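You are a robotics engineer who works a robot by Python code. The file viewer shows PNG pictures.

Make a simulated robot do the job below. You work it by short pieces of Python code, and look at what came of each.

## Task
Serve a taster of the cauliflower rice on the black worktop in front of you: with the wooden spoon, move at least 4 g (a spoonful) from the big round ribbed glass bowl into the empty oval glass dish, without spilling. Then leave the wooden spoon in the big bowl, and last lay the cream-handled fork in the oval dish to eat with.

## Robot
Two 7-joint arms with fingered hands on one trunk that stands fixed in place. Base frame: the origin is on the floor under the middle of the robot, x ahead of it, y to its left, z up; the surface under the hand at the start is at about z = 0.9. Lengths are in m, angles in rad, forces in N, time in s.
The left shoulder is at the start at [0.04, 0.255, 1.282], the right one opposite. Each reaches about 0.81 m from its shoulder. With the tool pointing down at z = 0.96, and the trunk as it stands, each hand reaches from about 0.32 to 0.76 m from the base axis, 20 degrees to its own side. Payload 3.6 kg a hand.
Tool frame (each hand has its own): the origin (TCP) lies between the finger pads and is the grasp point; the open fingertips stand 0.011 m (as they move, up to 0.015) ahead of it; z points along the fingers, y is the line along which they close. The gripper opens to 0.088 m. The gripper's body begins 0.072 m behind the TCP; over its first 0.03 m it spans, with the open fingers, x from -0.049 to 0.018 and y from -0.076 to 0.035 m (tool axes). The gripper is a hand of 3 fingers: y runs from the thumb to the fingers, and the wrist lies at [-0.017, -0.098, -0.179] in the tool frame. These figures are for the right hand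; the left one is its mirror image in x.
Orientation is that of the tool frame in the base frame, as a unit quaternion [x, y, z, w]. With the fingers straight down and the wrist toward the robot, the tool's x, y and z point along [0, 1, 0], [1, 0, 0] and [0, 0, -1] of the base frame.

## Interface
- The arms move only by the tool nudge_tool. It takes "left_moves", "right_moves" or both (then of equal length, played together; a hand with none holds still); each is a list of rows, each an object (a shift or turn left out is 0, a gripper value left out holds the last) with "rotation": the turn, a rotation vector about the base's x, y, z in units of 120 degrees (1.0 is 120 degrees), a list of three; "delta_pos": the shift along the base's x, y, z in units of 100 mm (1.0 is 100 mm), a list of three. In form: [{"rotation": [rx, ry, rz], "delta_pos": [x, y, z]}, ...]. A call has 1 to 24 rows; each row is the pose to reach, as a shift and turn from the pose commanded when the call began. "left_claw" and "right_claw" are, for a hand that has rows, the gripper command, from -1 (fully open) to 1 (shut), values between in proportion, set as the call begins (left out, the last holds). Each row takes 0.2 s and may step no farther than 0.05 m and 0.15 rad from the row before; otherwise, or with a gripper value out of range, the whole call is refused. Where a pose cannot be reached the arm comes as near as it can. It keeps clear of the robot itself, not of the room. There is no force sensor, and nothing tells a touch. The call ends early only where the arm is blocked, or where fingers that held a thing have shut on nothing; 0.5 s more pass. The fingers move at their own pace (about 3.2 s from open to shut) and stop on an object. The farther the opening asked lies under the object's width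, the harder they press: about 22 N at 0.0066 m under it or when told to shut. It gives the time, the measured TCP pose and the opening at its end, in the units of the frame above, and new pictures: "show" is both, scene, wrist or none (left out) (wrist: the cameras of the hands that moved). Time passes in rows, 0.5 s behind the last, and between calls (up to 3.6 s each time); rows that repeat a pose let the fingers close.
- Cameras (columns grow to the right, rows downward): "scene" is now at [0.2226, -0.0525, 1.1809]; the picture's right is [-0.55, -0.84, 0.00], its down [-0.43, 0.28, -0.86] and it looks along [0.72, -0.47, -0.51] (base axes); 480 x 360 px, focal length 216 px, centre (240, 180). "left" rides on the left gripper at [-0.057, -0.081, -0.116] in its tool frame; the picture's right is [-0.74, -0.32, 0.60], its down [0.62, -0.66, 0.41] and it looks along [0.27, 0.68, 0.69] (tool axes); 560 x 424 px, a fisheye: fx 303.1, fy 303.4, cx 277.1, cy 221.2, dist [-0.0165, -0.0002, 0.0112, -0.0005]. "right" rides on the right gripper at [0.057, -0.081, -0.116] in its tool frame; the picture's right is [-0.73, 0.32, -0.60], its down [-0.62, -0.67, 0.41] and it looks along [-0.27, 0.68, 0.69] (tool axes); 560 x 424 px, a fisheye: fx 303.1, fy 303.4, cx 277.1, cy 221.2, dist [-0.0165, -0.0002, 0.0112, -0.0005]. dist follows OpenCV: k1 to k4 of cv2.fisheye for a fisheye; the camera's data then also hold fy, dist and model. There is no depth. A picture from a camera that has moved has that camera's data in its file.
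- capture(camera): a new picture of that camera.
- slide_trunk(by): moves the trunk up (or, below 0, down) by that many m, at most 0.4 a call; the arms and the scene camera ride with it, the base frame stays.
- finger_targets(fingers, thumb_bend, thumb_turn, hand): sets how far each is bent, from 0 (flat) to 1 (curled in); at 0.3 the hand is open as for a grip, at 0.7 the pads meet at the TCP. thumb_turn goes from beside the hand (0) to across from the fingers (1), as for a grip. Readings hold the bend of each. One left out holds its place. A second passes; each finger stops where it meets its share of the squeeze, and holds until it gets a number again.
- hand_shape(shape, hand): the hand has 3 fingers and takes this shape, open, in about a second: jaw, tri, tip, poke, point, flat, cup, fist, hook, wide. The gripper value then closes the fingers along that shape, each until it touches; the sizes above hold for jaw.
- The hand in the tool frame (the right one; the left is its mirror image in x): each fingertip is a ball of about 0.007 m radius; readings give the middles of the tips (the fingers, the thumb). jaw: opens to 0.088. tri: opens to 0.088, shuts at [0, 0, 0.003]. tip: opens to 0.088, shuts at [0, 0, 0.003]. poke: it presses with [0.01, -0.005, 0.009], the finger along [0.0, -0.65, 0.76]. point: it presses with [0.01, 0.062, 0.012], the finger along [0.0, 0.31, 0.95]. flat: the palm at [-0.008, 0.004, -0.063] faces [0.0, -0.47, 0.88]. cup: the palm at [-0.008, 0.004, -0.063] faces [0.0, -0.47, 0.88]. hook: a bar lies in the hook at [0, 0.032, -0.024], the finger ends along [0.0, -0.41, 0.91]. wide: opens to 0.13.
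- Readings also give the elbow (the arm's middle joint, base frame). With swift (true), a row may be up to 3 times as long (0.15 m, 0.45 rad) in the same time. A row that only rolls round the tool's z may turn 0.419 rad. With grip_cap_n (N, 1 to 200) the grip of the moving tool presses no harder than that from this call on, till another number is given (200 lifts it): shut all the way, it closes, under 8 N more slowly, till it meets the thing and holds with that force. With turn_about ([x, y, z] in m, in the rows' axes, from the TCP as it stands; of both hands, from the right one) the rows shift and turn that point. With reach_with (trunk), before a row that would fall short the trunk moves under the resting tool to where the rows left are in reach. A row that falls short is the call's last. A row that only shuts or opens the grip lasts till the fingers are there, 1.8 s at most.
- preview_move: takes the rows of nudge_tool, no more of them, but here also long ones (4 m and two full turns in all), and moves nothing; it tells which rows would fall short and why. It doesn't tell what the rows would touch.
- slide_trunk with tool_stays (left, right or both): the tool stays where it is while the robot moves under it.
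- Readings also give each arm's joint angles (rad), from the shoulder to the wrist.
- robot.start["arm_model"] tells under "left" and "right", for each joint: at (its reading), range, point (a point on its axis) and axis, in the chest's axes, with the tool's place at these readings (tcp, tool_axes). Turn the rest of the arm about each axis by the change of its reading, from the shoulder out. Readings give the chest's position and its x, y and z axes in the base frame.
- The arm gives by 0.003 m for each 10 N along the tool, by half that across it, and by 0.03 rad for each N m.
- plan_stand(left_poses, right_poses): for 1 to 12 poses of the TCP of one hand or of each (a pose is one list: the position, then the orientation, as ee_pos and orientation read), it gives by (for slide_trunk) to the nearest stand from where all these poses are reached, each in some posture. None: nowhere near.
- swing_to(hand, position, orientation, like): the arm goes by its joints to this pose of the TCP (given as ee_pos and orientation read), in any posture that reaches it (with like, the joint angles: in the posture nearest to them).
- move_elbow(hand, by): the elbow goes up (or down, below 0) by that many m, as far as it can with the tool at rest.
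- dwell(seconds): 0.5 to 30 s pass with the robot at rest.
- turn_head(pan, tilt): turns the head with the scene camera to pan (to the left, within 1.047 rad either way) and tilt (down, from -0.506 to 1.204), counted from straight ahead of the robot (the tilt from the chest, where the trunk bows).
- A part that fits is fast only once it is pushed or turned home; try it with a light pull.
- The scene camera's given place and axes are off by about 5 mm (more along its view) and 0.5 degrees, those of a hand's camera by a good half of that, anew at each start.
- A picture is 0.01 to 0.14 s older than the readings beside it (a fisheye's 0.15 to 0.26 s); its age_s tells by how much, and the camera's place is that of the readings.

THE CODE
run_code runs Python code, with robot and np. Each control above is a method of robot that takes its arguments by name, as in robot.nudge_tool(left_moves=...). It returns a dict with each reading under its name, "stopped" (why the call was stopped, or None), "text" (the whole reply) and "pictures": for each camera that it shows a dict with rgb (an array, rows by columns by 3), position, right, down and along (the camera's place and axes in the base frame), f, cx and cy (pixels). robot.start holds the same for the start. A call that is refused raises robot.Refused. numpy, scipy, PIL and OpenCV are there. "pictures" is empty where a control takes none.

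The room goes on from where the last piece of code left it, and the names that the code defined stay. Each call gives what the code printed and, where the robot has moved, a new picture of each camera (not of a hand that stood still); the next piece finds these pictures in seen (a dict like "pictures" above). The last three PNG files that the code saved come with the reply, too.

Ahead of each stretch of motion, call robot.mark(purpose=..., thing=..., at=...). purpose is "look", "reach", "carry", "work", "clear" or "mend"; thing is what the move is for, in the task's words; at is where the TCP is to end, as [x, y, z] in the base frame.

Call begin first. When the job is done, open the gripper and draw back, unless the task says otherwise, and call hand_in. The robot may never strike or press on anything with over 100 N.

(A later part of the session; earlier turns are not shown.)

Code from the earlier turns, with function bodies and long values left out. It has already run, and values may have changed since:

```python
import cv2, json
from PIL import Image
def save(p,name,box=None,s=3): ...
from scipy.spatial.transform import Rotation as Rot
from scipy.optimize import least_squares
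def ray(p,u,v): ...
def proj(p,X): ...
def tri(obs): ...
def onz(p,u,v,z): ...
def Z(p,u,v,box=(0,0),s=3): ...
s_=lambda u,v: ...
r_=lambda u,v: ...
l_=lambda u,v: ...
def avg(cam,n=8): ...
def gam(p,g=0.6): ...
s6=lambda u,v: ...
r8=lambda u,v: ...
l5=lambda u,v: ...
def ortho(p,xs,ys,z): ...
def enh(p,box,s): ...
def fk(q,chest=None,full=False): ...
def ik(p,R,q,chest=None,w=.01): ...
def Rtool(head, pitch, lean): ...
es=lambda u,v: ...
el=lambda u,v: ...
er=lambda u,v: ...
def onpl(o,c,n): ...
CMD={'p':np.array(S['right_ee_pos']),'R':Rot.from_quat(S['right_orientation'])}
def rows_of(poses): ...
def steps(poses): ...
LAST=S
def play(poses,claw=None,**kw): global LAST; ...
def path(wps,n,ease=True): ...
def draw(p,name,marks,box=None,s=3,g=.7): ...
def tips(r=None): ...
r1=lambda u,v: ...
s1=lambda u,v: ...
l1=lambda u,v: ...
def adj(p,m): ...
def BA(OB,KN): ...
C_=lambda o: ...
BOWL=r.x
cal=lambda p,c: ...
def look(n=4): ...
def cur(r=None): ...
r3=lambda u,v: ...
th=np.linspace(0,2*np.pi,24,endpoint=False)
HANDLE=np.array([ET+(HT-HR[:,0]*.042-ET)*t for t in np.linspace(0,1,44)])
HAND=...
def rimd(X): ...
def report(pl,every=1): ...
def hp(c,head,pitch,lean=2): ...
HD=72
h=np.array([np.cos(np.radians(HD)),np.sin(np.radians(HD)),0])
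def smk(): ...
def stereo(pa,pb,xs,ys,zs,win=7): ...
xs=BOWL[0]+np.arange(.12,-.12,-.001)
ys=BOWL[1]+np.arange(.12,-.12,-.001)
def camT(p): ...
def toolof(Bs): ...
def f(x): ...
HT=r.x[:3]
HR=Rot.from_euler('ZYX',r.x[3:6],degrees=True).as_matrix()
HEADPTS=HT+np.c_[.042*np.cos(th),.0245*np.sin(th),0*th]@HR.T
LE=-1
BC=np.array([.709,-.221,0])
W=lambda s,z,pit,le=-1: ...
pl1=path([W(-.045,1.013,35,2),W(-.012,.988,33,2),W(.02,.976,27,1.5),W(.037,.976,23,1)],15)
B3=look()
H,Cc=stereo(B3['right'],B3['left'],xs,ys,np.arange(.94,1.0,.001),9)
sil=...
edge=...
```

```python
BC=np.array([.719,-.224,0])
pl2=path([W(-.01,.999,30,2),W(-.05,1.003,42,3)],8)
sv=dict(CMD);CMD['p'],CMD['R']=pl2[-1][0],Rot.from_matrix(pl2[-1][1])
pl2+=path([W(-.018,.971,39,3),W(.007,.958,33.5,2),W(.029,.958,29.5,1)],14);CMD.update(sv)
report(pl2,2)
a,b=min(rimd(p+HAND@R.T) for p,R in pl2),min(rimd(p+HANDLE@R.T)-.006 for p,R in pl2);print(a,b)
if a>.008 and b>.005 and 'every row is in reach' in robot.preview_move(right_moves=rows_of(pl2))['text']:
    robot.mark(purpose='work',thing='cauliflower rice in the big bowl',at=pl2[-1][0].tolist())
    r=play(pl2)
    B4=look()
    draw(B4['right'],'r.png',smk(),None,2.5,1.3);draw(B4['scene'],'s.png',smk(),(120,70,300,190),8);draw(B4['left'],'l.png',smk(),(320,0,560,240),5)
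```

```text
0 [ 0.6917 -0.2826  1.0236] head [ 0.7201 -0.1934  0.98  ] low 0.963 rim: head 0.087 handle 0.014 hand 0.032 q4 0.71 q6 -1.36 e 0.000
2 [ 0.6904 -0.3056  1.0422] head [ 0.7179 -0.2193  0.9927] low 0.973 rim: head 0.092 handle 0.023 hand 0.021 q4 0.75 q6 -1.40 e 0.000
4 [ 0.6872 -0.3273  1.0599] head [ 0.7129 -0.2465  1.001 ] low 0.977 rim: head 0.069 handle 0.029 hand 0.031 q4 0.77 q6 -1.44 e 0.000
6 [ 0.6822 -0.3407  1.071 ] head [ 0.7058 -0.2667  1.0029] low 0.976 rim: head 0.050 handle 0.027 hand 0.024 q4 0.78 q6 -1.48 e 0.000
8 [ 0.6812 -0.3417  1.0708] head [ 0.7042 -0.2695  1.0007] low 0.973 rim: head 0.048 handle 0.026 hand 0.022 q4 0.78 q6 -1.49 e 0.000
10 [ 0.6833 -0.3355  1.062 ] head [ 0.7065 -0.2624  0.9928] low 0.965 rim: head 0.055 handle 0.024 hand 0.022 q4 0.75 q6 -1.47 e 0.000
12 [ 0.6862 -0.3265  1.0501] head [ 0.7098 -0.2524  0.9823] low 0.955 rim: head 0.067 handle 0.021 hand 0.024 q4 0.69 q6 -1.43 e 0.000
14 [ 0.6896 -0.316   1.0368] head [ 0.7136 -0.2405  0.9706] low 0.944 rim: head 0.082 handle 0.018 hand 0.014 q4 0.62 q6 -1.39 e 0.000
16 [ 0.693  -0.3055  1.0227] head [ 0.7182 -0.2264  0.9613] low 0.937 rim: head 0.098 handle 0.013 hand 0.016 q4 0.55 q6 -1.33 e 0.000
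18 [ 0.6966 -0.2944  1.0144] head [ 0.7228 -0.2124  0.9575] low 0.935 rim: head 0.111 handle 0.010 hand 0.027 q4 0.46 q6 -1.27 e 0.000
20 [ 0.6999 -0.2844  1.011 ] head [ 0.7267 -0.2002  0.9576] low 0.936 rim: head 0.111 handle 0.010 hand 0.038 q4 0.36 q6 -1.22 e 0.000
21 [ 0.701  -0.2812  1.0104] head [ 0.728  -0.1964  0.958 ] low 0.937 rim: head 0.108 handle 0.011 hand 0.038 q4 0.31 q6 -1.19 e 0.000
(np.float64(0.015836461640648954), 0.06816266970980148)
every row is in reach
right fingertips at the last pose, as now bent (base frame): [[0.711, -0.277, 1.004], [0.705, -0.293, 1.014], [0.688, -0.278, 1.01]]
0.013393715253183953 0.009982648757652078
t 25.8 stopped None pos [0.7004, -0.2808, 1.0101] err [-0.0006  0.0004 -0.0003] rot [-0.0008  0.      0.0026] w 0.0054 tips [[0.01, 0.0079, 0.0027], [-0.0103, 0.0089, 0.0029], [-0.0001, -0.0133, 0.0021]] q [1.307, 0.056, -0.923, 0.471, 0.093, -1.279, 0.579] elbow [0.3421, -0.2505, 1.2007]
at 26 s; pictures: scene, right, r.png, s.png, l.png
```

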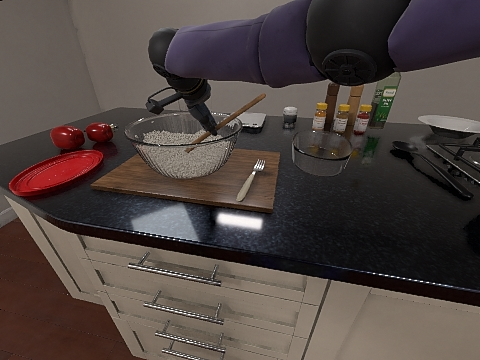

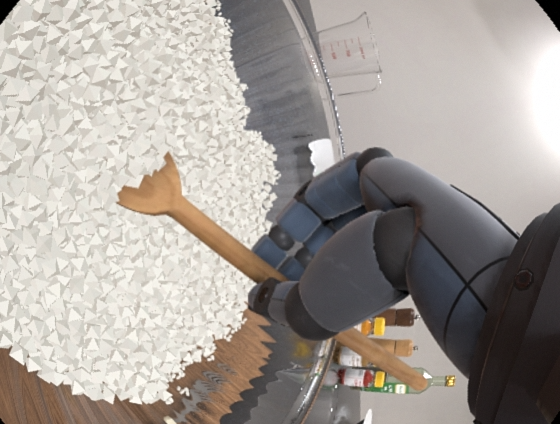

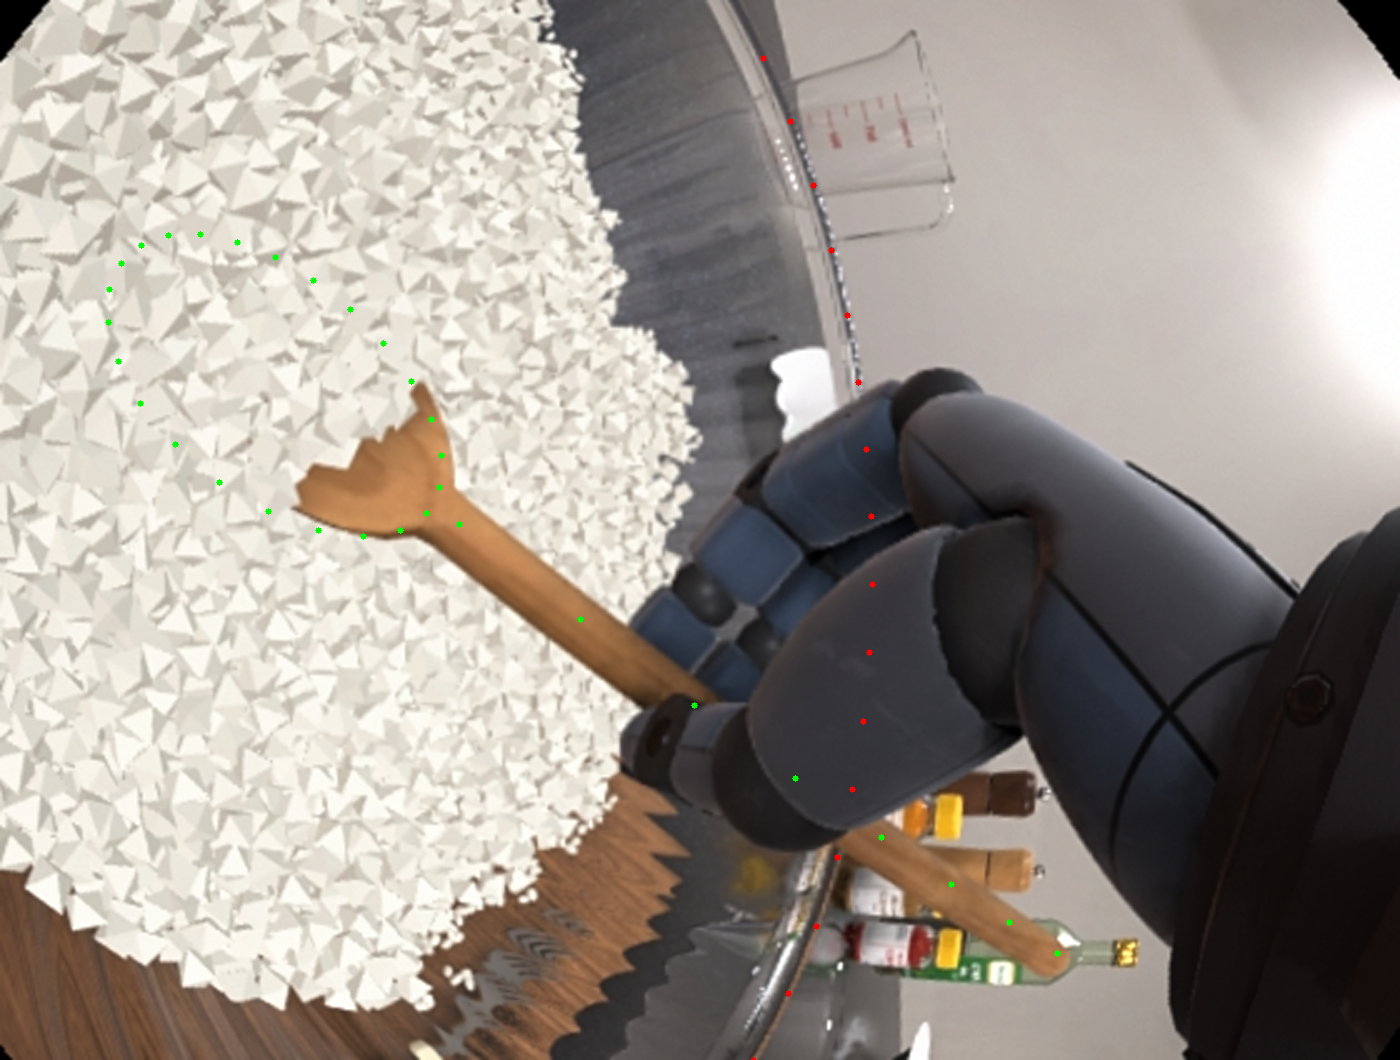

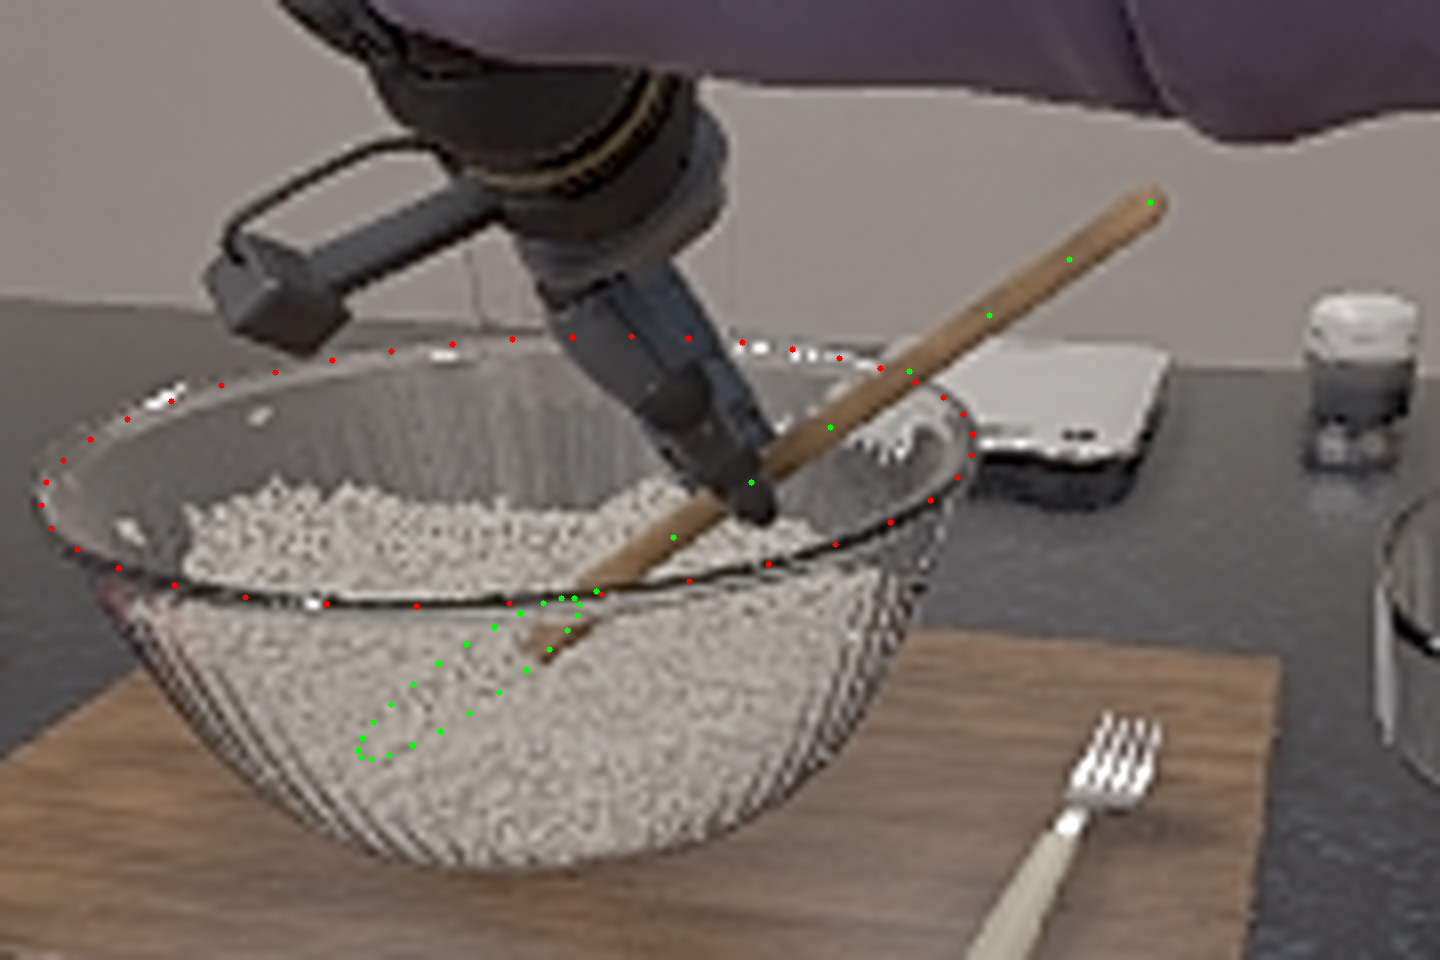

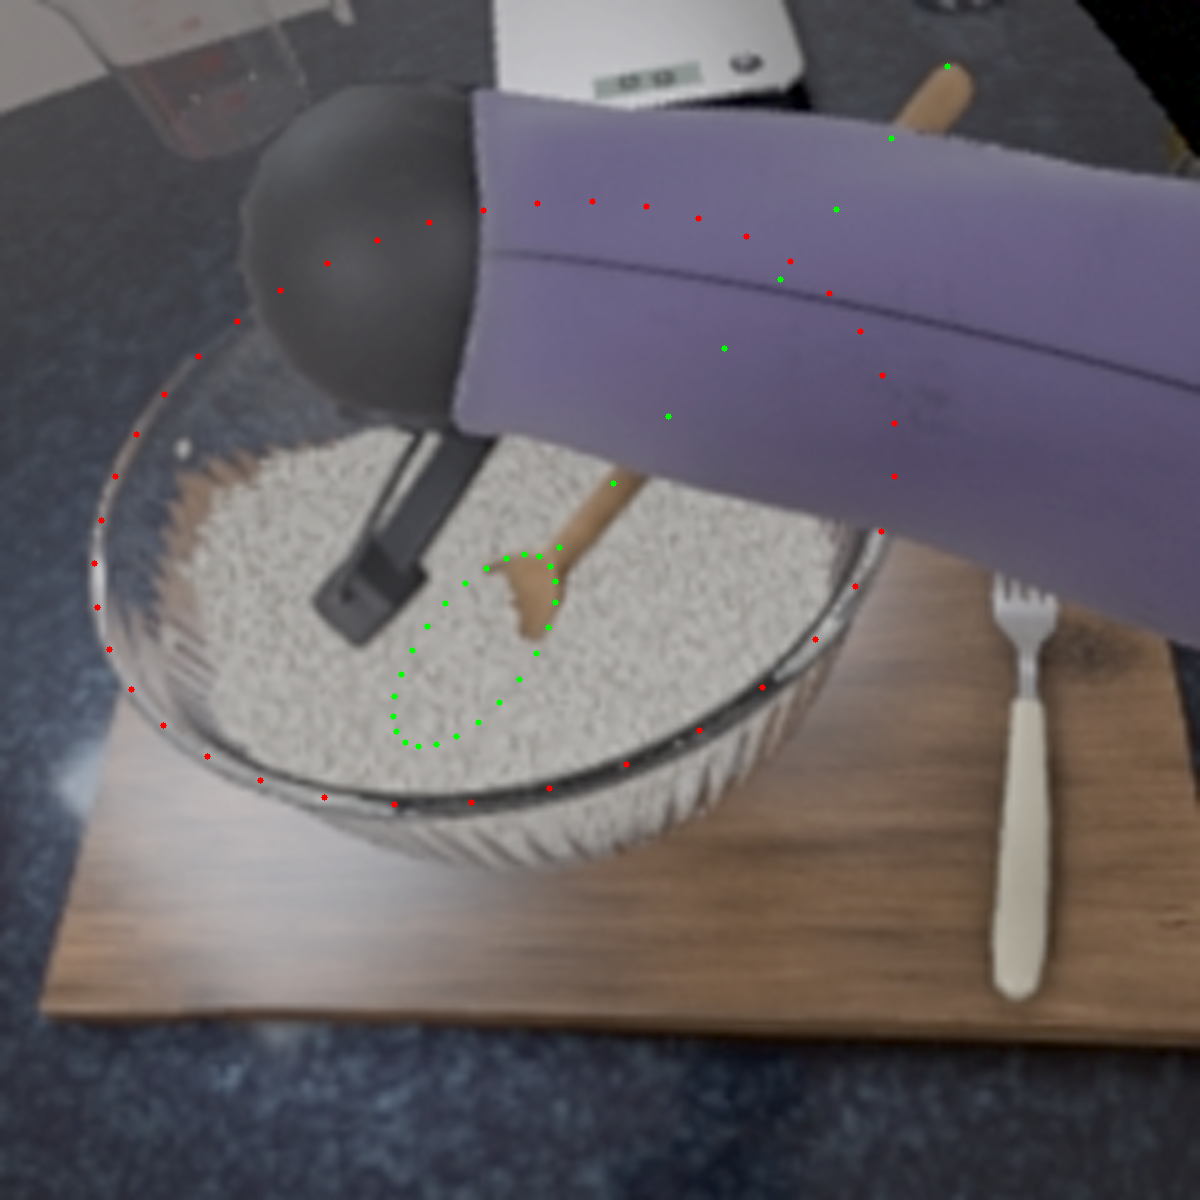

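```python
pl3=path([W(.045,.969,24,1),W(.056,.988,17,0),W(.05,1.016,10,-1),W(.025,1.052,0,-1)],15)
report(pl3,2)
a,b=min(rimd(p+HAND@R.T) for p,R in pl3),min(rimd(p+HANDLE@R.T)-.006 for p,R in pl3);print(a,b)
if a>.008 and b>.005 and 'every row is in reach' in robot.preview_move(right_moves=rows_of(pl3))['text']:
    robot.mark(purpose='work',thing='cauliflower rice in the big bowl',at=pl3[-1][0].tolist())
    r=play(pl3)
    B5=look()
    draw(B5['right'],'r.png',[],None,2.5,1.3);draw(B5['scene'],'s.png',smk(),(120,70,300,190),8);draw(B5['left'],'l.png',[],(320,0,560,240),5)
```

```text
0 [ 0.7017 -0.2789  1.0106] head [ 0.729  -0.1934  0.9596] low 0.939 rim: head 0.105 handle 0.011 hand 0.039 q4 0.34 q6 -1.20 e 0.000
2 [ 0.7038 -0.2724  1.0118] head [ 0.7319 -0.1843  0.9659] low 0.948 rim: head 0.093 handle 0.011 hand 0.044 q4 0.40 q6 -1.22 e 0.000
4 [ 0.7056 -0.2669  1.0149] head [ 0.7347 -0.1757  0.9761] low 0.961 rim: head 0.076 handle 0.010 hand 0.054 q4 0.48 q6 -1.23 e 0.000
6 [ 0.7064 -0.2645  1.0214] head [ 0.7364 -0.1705  0.9911] low 0.979 rim: head 0.057 handle 0.010 hand 0.055 q4 0.57 q6 -1.25 e 0.000
8 [ 0.7042 -0.2715  1.0336] head [ 0.7348 -0.1752  1.0124] low 1.004 rim: head 0.044 handle 0.012 hand 0.049 q4 0.70 q6 -1.29 e 0.000
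10 [ 0.7012 -0.2808  1.0432] head [ 0.7323 -0.1832  1.0304] low 1.025 rim: head 0.045 handle 0.014 hand 0.041 q4 0.81 q6 -1.31 e 0.000
12 [ 0.6978 -0.2912  1.05  ] head [ 0.7291 -0.193   1.044 ] low 1.042 rim: head 0.057 handle 0.015 hand 0.034 q4 0.88 q6 -1.32 e 0.000
14 [ 0.6954 -0.2986  1.0538] head [ 0.7267 -0.2002  1.052 ] low 1.052 rim: head 0.067 handle 0.016 hand 0.030 q4 0.93 q6 -1.32 e 0.000
(np.float64(0.0077431907598228805), 0.045649412845298505)
every row is in reach
right fingertips at the last pose, as now bent (base frame): [[0.706, -0.292, 1.052], [0.7, -0.311, 1.052], [0.683, -0.295, 1.053]]
0.029733332651134026 0.009583447293178624
t 33.8 stopped None pos [0.695, -0.2983, 1.0559] err [-0.0004  0.0003  0.0021] rot [-0.0055  0.0006  0.0032] w 0.0045 tips [[0.0098, 0.0061, 0.0017], [-0.0098, 0.0059, 0.0016], [-0.0031, -0.0108, 0.0012]] q [1.171, 0.339, -0.616, 0.97, 0.387, -1.349, 0.576] elbow [0.3225, -0.3421, 1.1698]
at 34 s; pictures: scene, right, r.png, s.png, l.png
```

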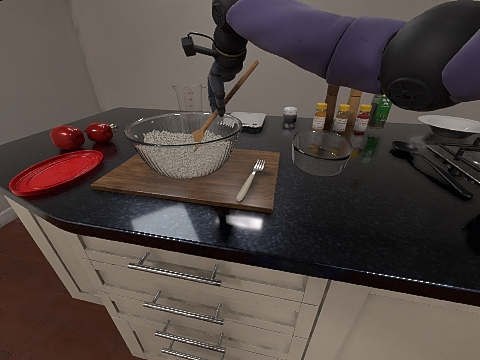

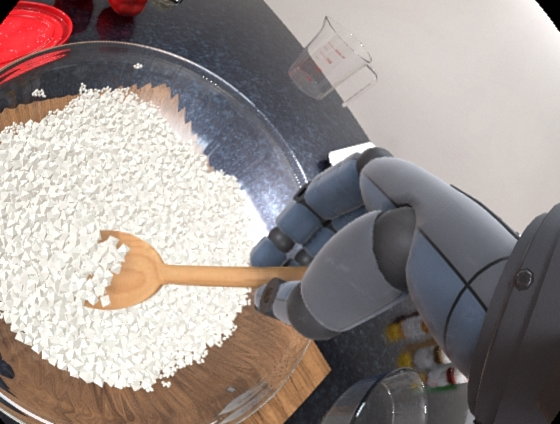

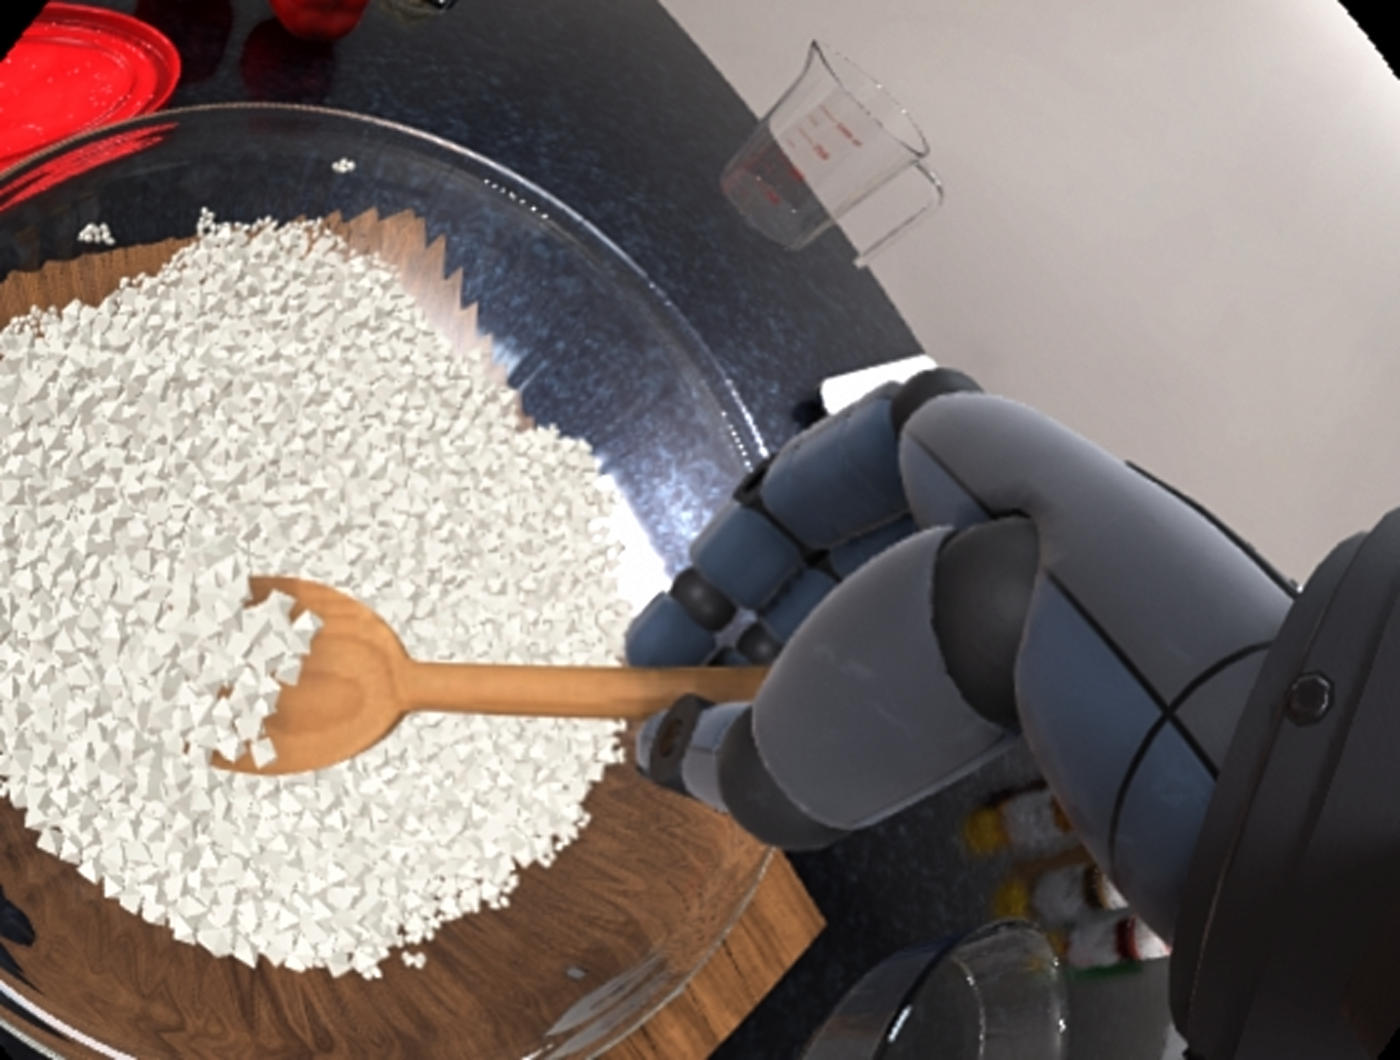

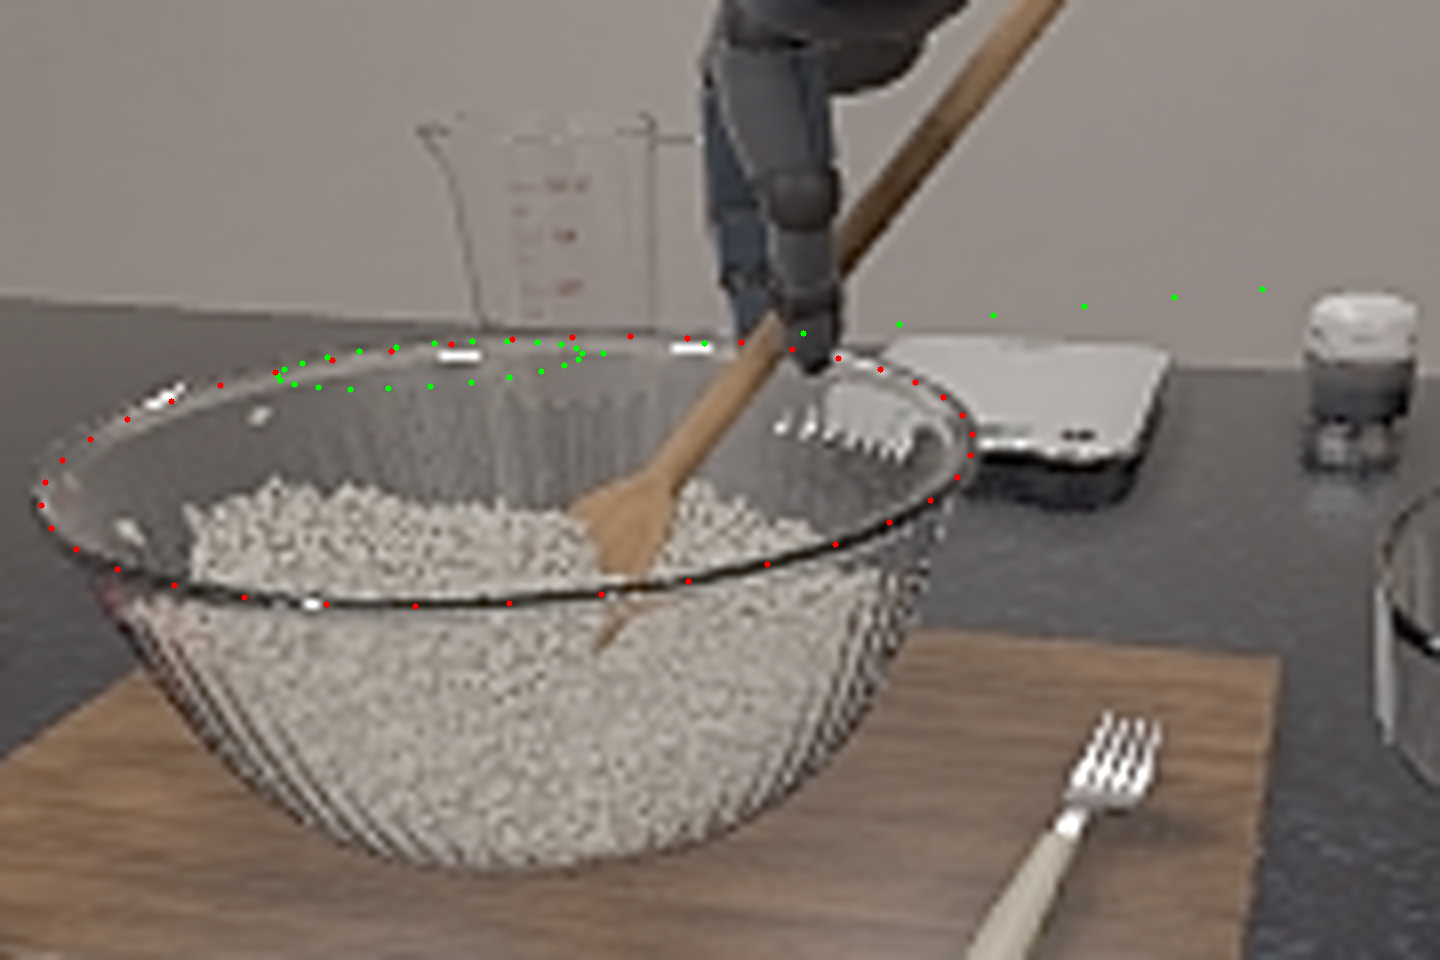

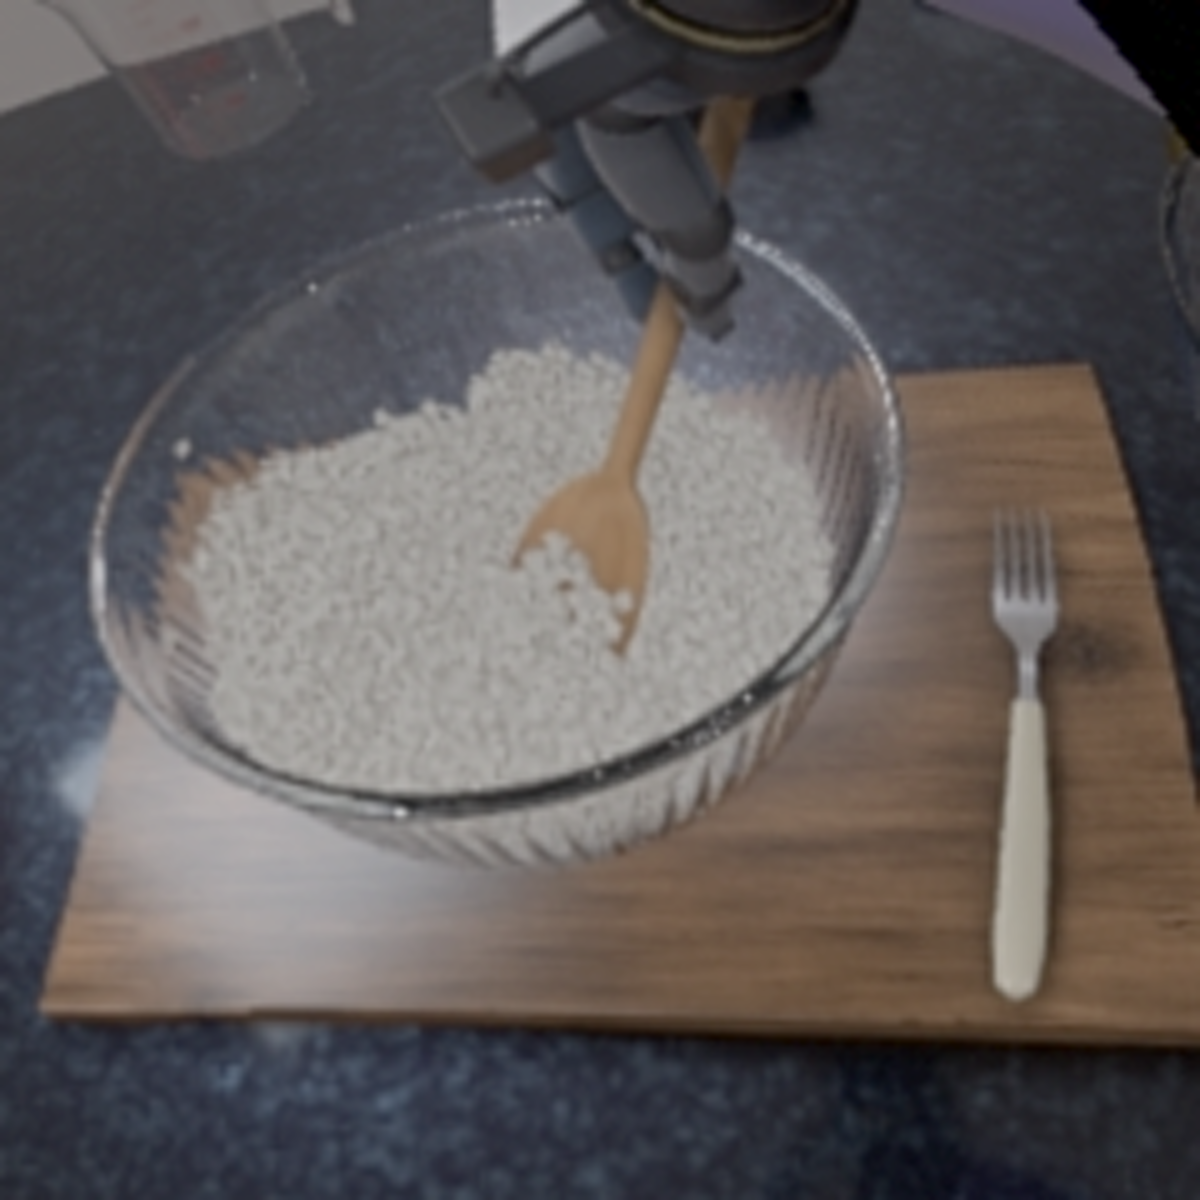

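```python
B5=look(10)
draw(B5['scene'],'s.png',[(tips(),(255,0,0))],(175,20,285,160),10,.55)
draw(B5['right'],'r.png',[(tips(),(255,0,0))],(140,130,480,380),4,.6)
draw(B5['left'],'l.png',[(tips(),(255,0,0))],(395,0,505,140),9,.55)
print(LAST['text'])
```

```text
time: 33.8
left_ee_pos: [0.4771, 0.0008, 1.224]
left_orientation: [0.706, 0.708, -0.001, -0.001]
left_width: 0.0878
left_shape: jaw
left_bend: [0.3, 0.3, 0.97]
left_fingertips: [[-0.0105, 0.0507, 0.003], [0.0098, 0.0512, 0.003], [0.0004, -0.0511, 0.0006]]
left_joint angles: [1.485, 0.11, -1.014, 1.759, 0.792, -2.021, 1.23]
left_elbow: [0.3526, 0.2641, 1.2545]
right_ee_pos: [0.695, -0.2983, 1.0559]
right_orientation: [0.808, 0.589, -0.007, -0.005]
right_width: 0.0045
right_shape: jaw
right_bend: [0.71, 0.66, 1.0]
right_fingertips: [[0.0098, 0.0061, 0.0017], [-0.0098, 0.0059, 0.0016], [-0.0031, -0.0108, 0.0012]]
right_joint angles: [1.171, 0.339, -0.616, 0.97, 0.387, -1.349, 0.576]
right_elbow: [0.3225, -0.3421, 1.1698]
right joints allow a turn about the tool's z of: [0.698, -0.873]
trunk travel left (down, up): [-0.425, 0.333]
chest position: [0.0233, -0.0005, 1.282]
chest axes: [[0.9985, 0.0, -0.055], [0.0, 1.0, 0.0006], [0.055, -0.0006, 0.9985]]
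head pan, tilt: [-0.578, 0.529]
at 38 s; pictures: s.png, r.png, l.png
```

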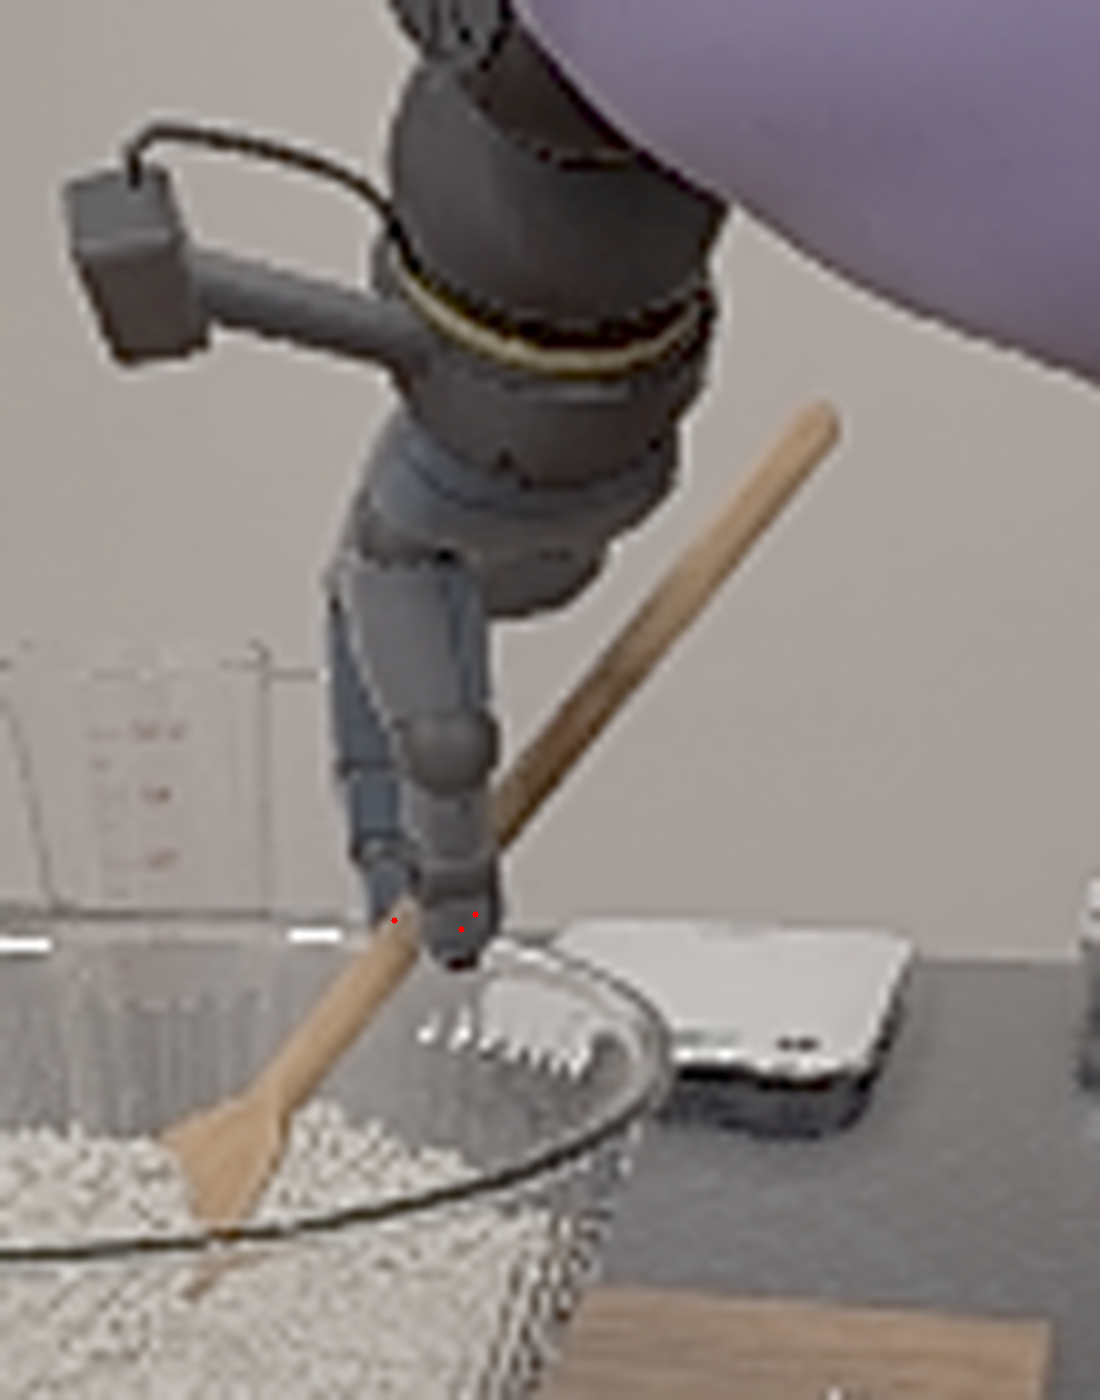

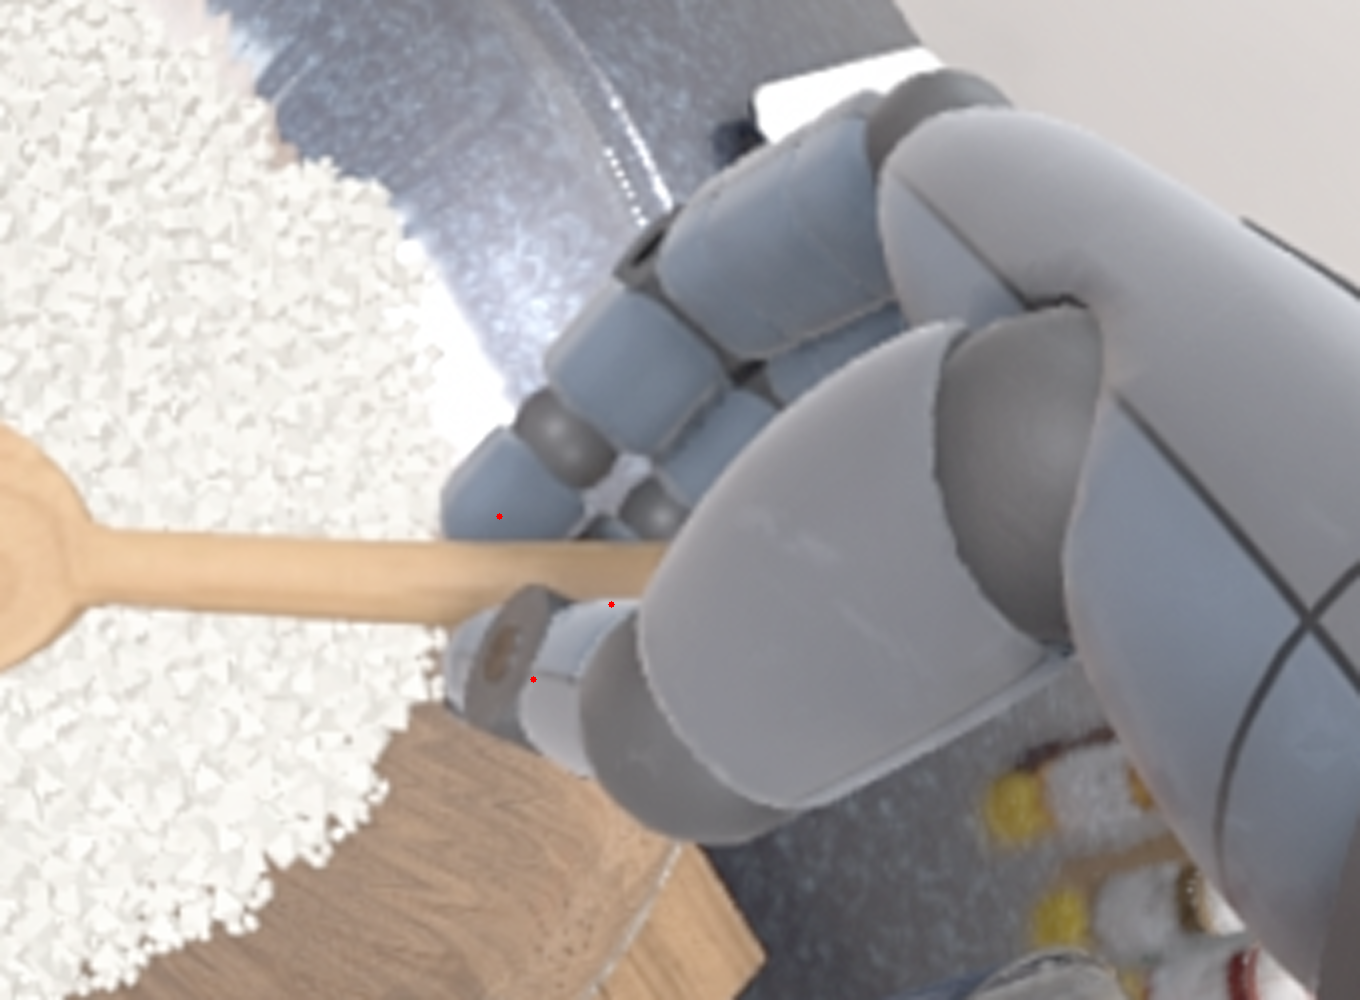

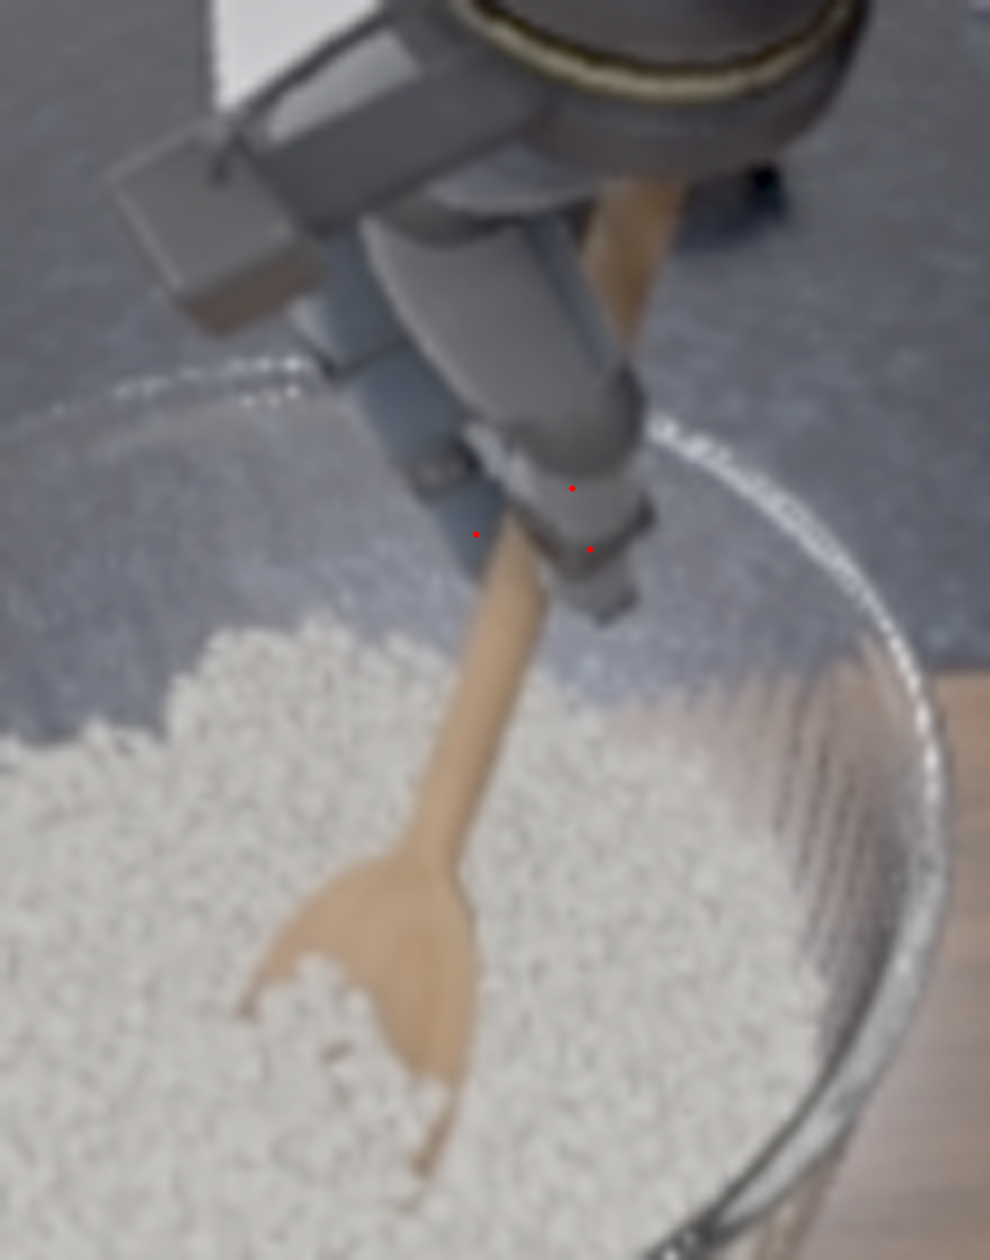

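```python
zs_=lambda u,v:Z(B5['scene'],u,v,(175,20),10)
zr_=lambda u,v:Z(B5['right'],u,v,(140,130),4)
zr2=lambda u,v:Z(B5['right'],u,v,(0,0),2.5)
zl_=lambda u,v:Z(B5['left'],u,v,(395,0),9)
def cdist(uv,q):
    d=uv-[q[1],q[2]];k=np.linalg.norm(d[:-1],axis=1).argmin();t=uv[k+1]-uv[k];t/=np.linalg.norm(t)
    return d[k,0]*t[1]-d[k,1]*t[0]
def fitspoon(Bs,obs,x0):
    # obs: cam -> dict(head=[],axis=[],neck=,end=); spoon frame at head centre, x to the tip, z out of the hollow
    p,R=toolof(Bs);cams=list(obs)
    tt=np.linspace(0,2*np.pi,1500);el=np.c_[.042*np.cos(tt),.0238*np.sin(tt),0*tt]
    ax=np.c_[np.linspace(-.03,-.27,1500),0*tt,0*tt-.001]
    def f(x):
        Rw=R@Rot.from_euler('ZYX',x[3:6],degrees=True).as_matrix();o=[]
        for i,cn in enumerate(cams):
            sh=x[6+3*i:9+3*i];c=p+R@x[:3]+sh;P=Bs[cn];sg=1 if cn=='right' else .4;ob=obs[cn]
            uv=proj(P,c+el@Rw.T);o+=[cdist(uv,q)/sg for q in ob.get('head',[])]
            uv=proj(P,c+ax@Rw.T);o+=[cdist(uv,q)/sg for q in ob.get('axis',[])]
            if 'end' in ob:o+=list((proj(P,c+Rw@[-.255,0,-.001])[0]-ob['end'][1:])/sg)
            o+=list(sh/(.0007 if cn=='right' else .002))
        return o
    r=least_squares(f,np.r_[x0,np.zeros(3*len(cams))],x_scale=np.r_[[.002]*3,1,1,1,[.002]*3*len(cams)]);print(r.x,r.cost);return r.x[:6]
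def setspoon(x):
    global HT,HR,HEADPTS,HANDLE,SPX
    SPX=x;HT=x[:3];HR=Rot.from_euler('ZYX',x[3:6],degrees=True).as_matrix()
    HEADPTS=HT+np.c_[.042*np.cos(th),.0238*np.sin(th),0*th]@HR.T
    HANDLE=HT+np.array([[t,0,-.001] for t in np.linspace(-.255,-.042,44)])@HR.T
    print('world ypr',Rot.from_matrix(CMD['R'].as_matrix()@HR).as_euler('ZYX',degrees=True),'head',CMD['p']+CMD['R'].apply(HT))
obs={'scene':dict(head=[zs_(*a) for a in[(163,1140),(205,1110),(283,1150),(250,1210),(200,1295)]],axis=[zs_(*a) for a in[(280,1085),(390,950),(520,810),(680,597)]],end=zs_(830,405)),
'right':dict(head=[zr2(*a) for a in[(250,577),(310,581),(360,603),(395,637),(370,745),(320,767),(260,773),(213,765)]],axis=[zr_(*a) for a in[(130,569),(280,574),(420,582)]]),
'left':dict(head=[zl_(*a) for a in[(240,1010),(275,935),(335,880),(385,855),(470,910),(480,990),(462,1100),(430,1170)]],axis=[zl_(*a) for a in[(440,820),(510,610),(617,290),(642,195)]])}
setspoon(fitspoon(B5,obs,[.07,0,.075,0,-48,180]));print(HANDLE[14:35:2])
```

```text
[  0.0753  -0.0301   0.0617 -20.3722 -40.0136 171.8162  -0.001   -0.0004   0.0016   0.0002  -0.       0.      -0.0006   0.0007  -0.0019] 27.839126845046863
world ypr [93.1523 39.6591 -6.9661] head [ 0.689  -0.2174  0.9926]
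[[-0.0586  0.0198 -0.0569]
 [-0.0514  0.0172 -0.0505]
 [-0.0443  0.0145 -0.0442]
 [-0.0372  0.0119 -0.0378]
 [-0.0301  0.0092 -0.0314]
 [-0.023   0.0066 -0.025 ]
 [-0.0159  0.004  -0.0187]
 [-0.0088  0.0013 -0.0123]
 [-0.0017 -0.0013 -0.0059]
 [ 0.0055 -0.004   0.0004]
 [ 0.0126 -0.0066  0.0068]]
at 38 s; pictures: none, as the robot has not moved
```

```python
def orthoF(p,c,R,xs,ys,z):
    X,Y=np.meshgrid(xs,ys,indexing='ij')
    uv=proj(p,c+np.c_[X.ravel(),Y.ravel(),0*X.ravel()+z]@R.T).astype(np.float32)
    return cv2.remap(p['rgb'],uv[:,0].reshape(X.shape),uv[:,1].reshape(X.shape),cv2.INTER_CUBIC)
p,R=toolof(B5);c=p+R@HT;Rw=R@HR
xs_=np.arange(.075,-.05,-.0002);ys_=np.arange(.045,-.045,-.0002)
T=[]
for cn,sh in[('right',[0,0,0]),('left',[-.0006,.0007,-.0019]),('scene',[-.001,-.0004,.0016])]:
    im=orthoF(B5[cn],c+sh,Rw,xs_,ys_,0).astype(np.float32);m=im[:150].mean();s=im[:150].mean(2).std()
    im=np.clip((im-m)/s*35+160,0,255).astype(np.uint8);cv2.ellipse(im,(225,375),(119,210),0,0,360,(0,255,0),1);T.append(im)
Image.fromarray(np.hstack(T)).save('e.png')
for cn in('left','scene'):
    H,Cc=stereo(B5['right'],B5[cn],xs,ys,np.arange(.95,1.02,.001),6)
    print('     ',np.round(ys[30:150:10],3))
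    for i in range(100,215,10): print(round(xs[i],3),' '.join('%6.3f'%a if c>.4 else '   -  ' for a,c in zip(H[i,30:150:10],Cc[i,30:150:10])))
```

```text
[-0.136 -0.146 -0.156 -0.166 -0.176 -0.186 -0.196 -0.206 -0.216 -0.226 -0.236 -0.246]
0.749  0.974    -      -      -      -      -    0.976    -    0.978    -      -      -  
0.739    -    0.988  0.988    -      -      -      -      -      -      -      -      -  
0.729    -      -      -    0.982    -      -      -      -      -      -      -      -  
0.719    -      -    0.983  0.983    -      -      -      -      -    0.993    -      -  
0.709  0.970    -      -    0.979  0.980    -      -      -    0.999  1.001  1.007  1.008
0.699  0.970    -      -      -      -      -      -    1.002  1.003  1.004  1.004  1.013
0.689  0.969  0.972    -      -      -      -      -      -    0.996  0.999  1.000  1.010
0.679    -    0.973    -    0.982  0.983    -    0.992  0.993  0.998  0.997  0.999  1.011
0.669    -      -    0.979    -      -      -      -      -      -    0.996  0.999    -  
0.659    -      -      -      -      -      -      -      -      -      -      -      -  
0.649    -      -      -      -      -      -      -      -      -      -      -      -  
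0.639    -      -      -      -    0.995    -      -      -      -      -      -      -  
      [-0.136 -0.146 -0.156 -0.166 -0.176 -0.186 -0.196 -0.206 -0.216 -0.226 -0.236 -0.246]
0.749    -      -      -      -    0.994    -      -      -      -      -    0.991    -  
0.739    -      -      -      -      -      -    0.993    -      -      -      -      -  
0.729    -      -      -      -      -      -      -      -      -      -      -      -  
0.719  1.005    -    0.983    -      -      -      -      -      -    0.980    -    0.980
0.709  1.005    -      -      -      -      -      -      -    1.000  1.000    -    0.981
0.699    -      -      -      -      -      -      -      -    1.000  0.980    -      -  
0.689    -      -      -      -      -      -    1.004  1.005    -    1.004    -      -  
0.679    -      -    1.008    -      -      -      -      -    1.003  1.003    -    1.008
0.669    -      -      -      -      -      -      -      -      -      -      -      -  
0.659    -      -      -      -      -      -      -      -      -      -      -      -  
0.649    -      -      -      -      -    0.960    -      -      -      -      -      -  
0.639    -      -      -      -      -      -      -      -      -      -      -      -
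at 38 s; pictures: e.png
```

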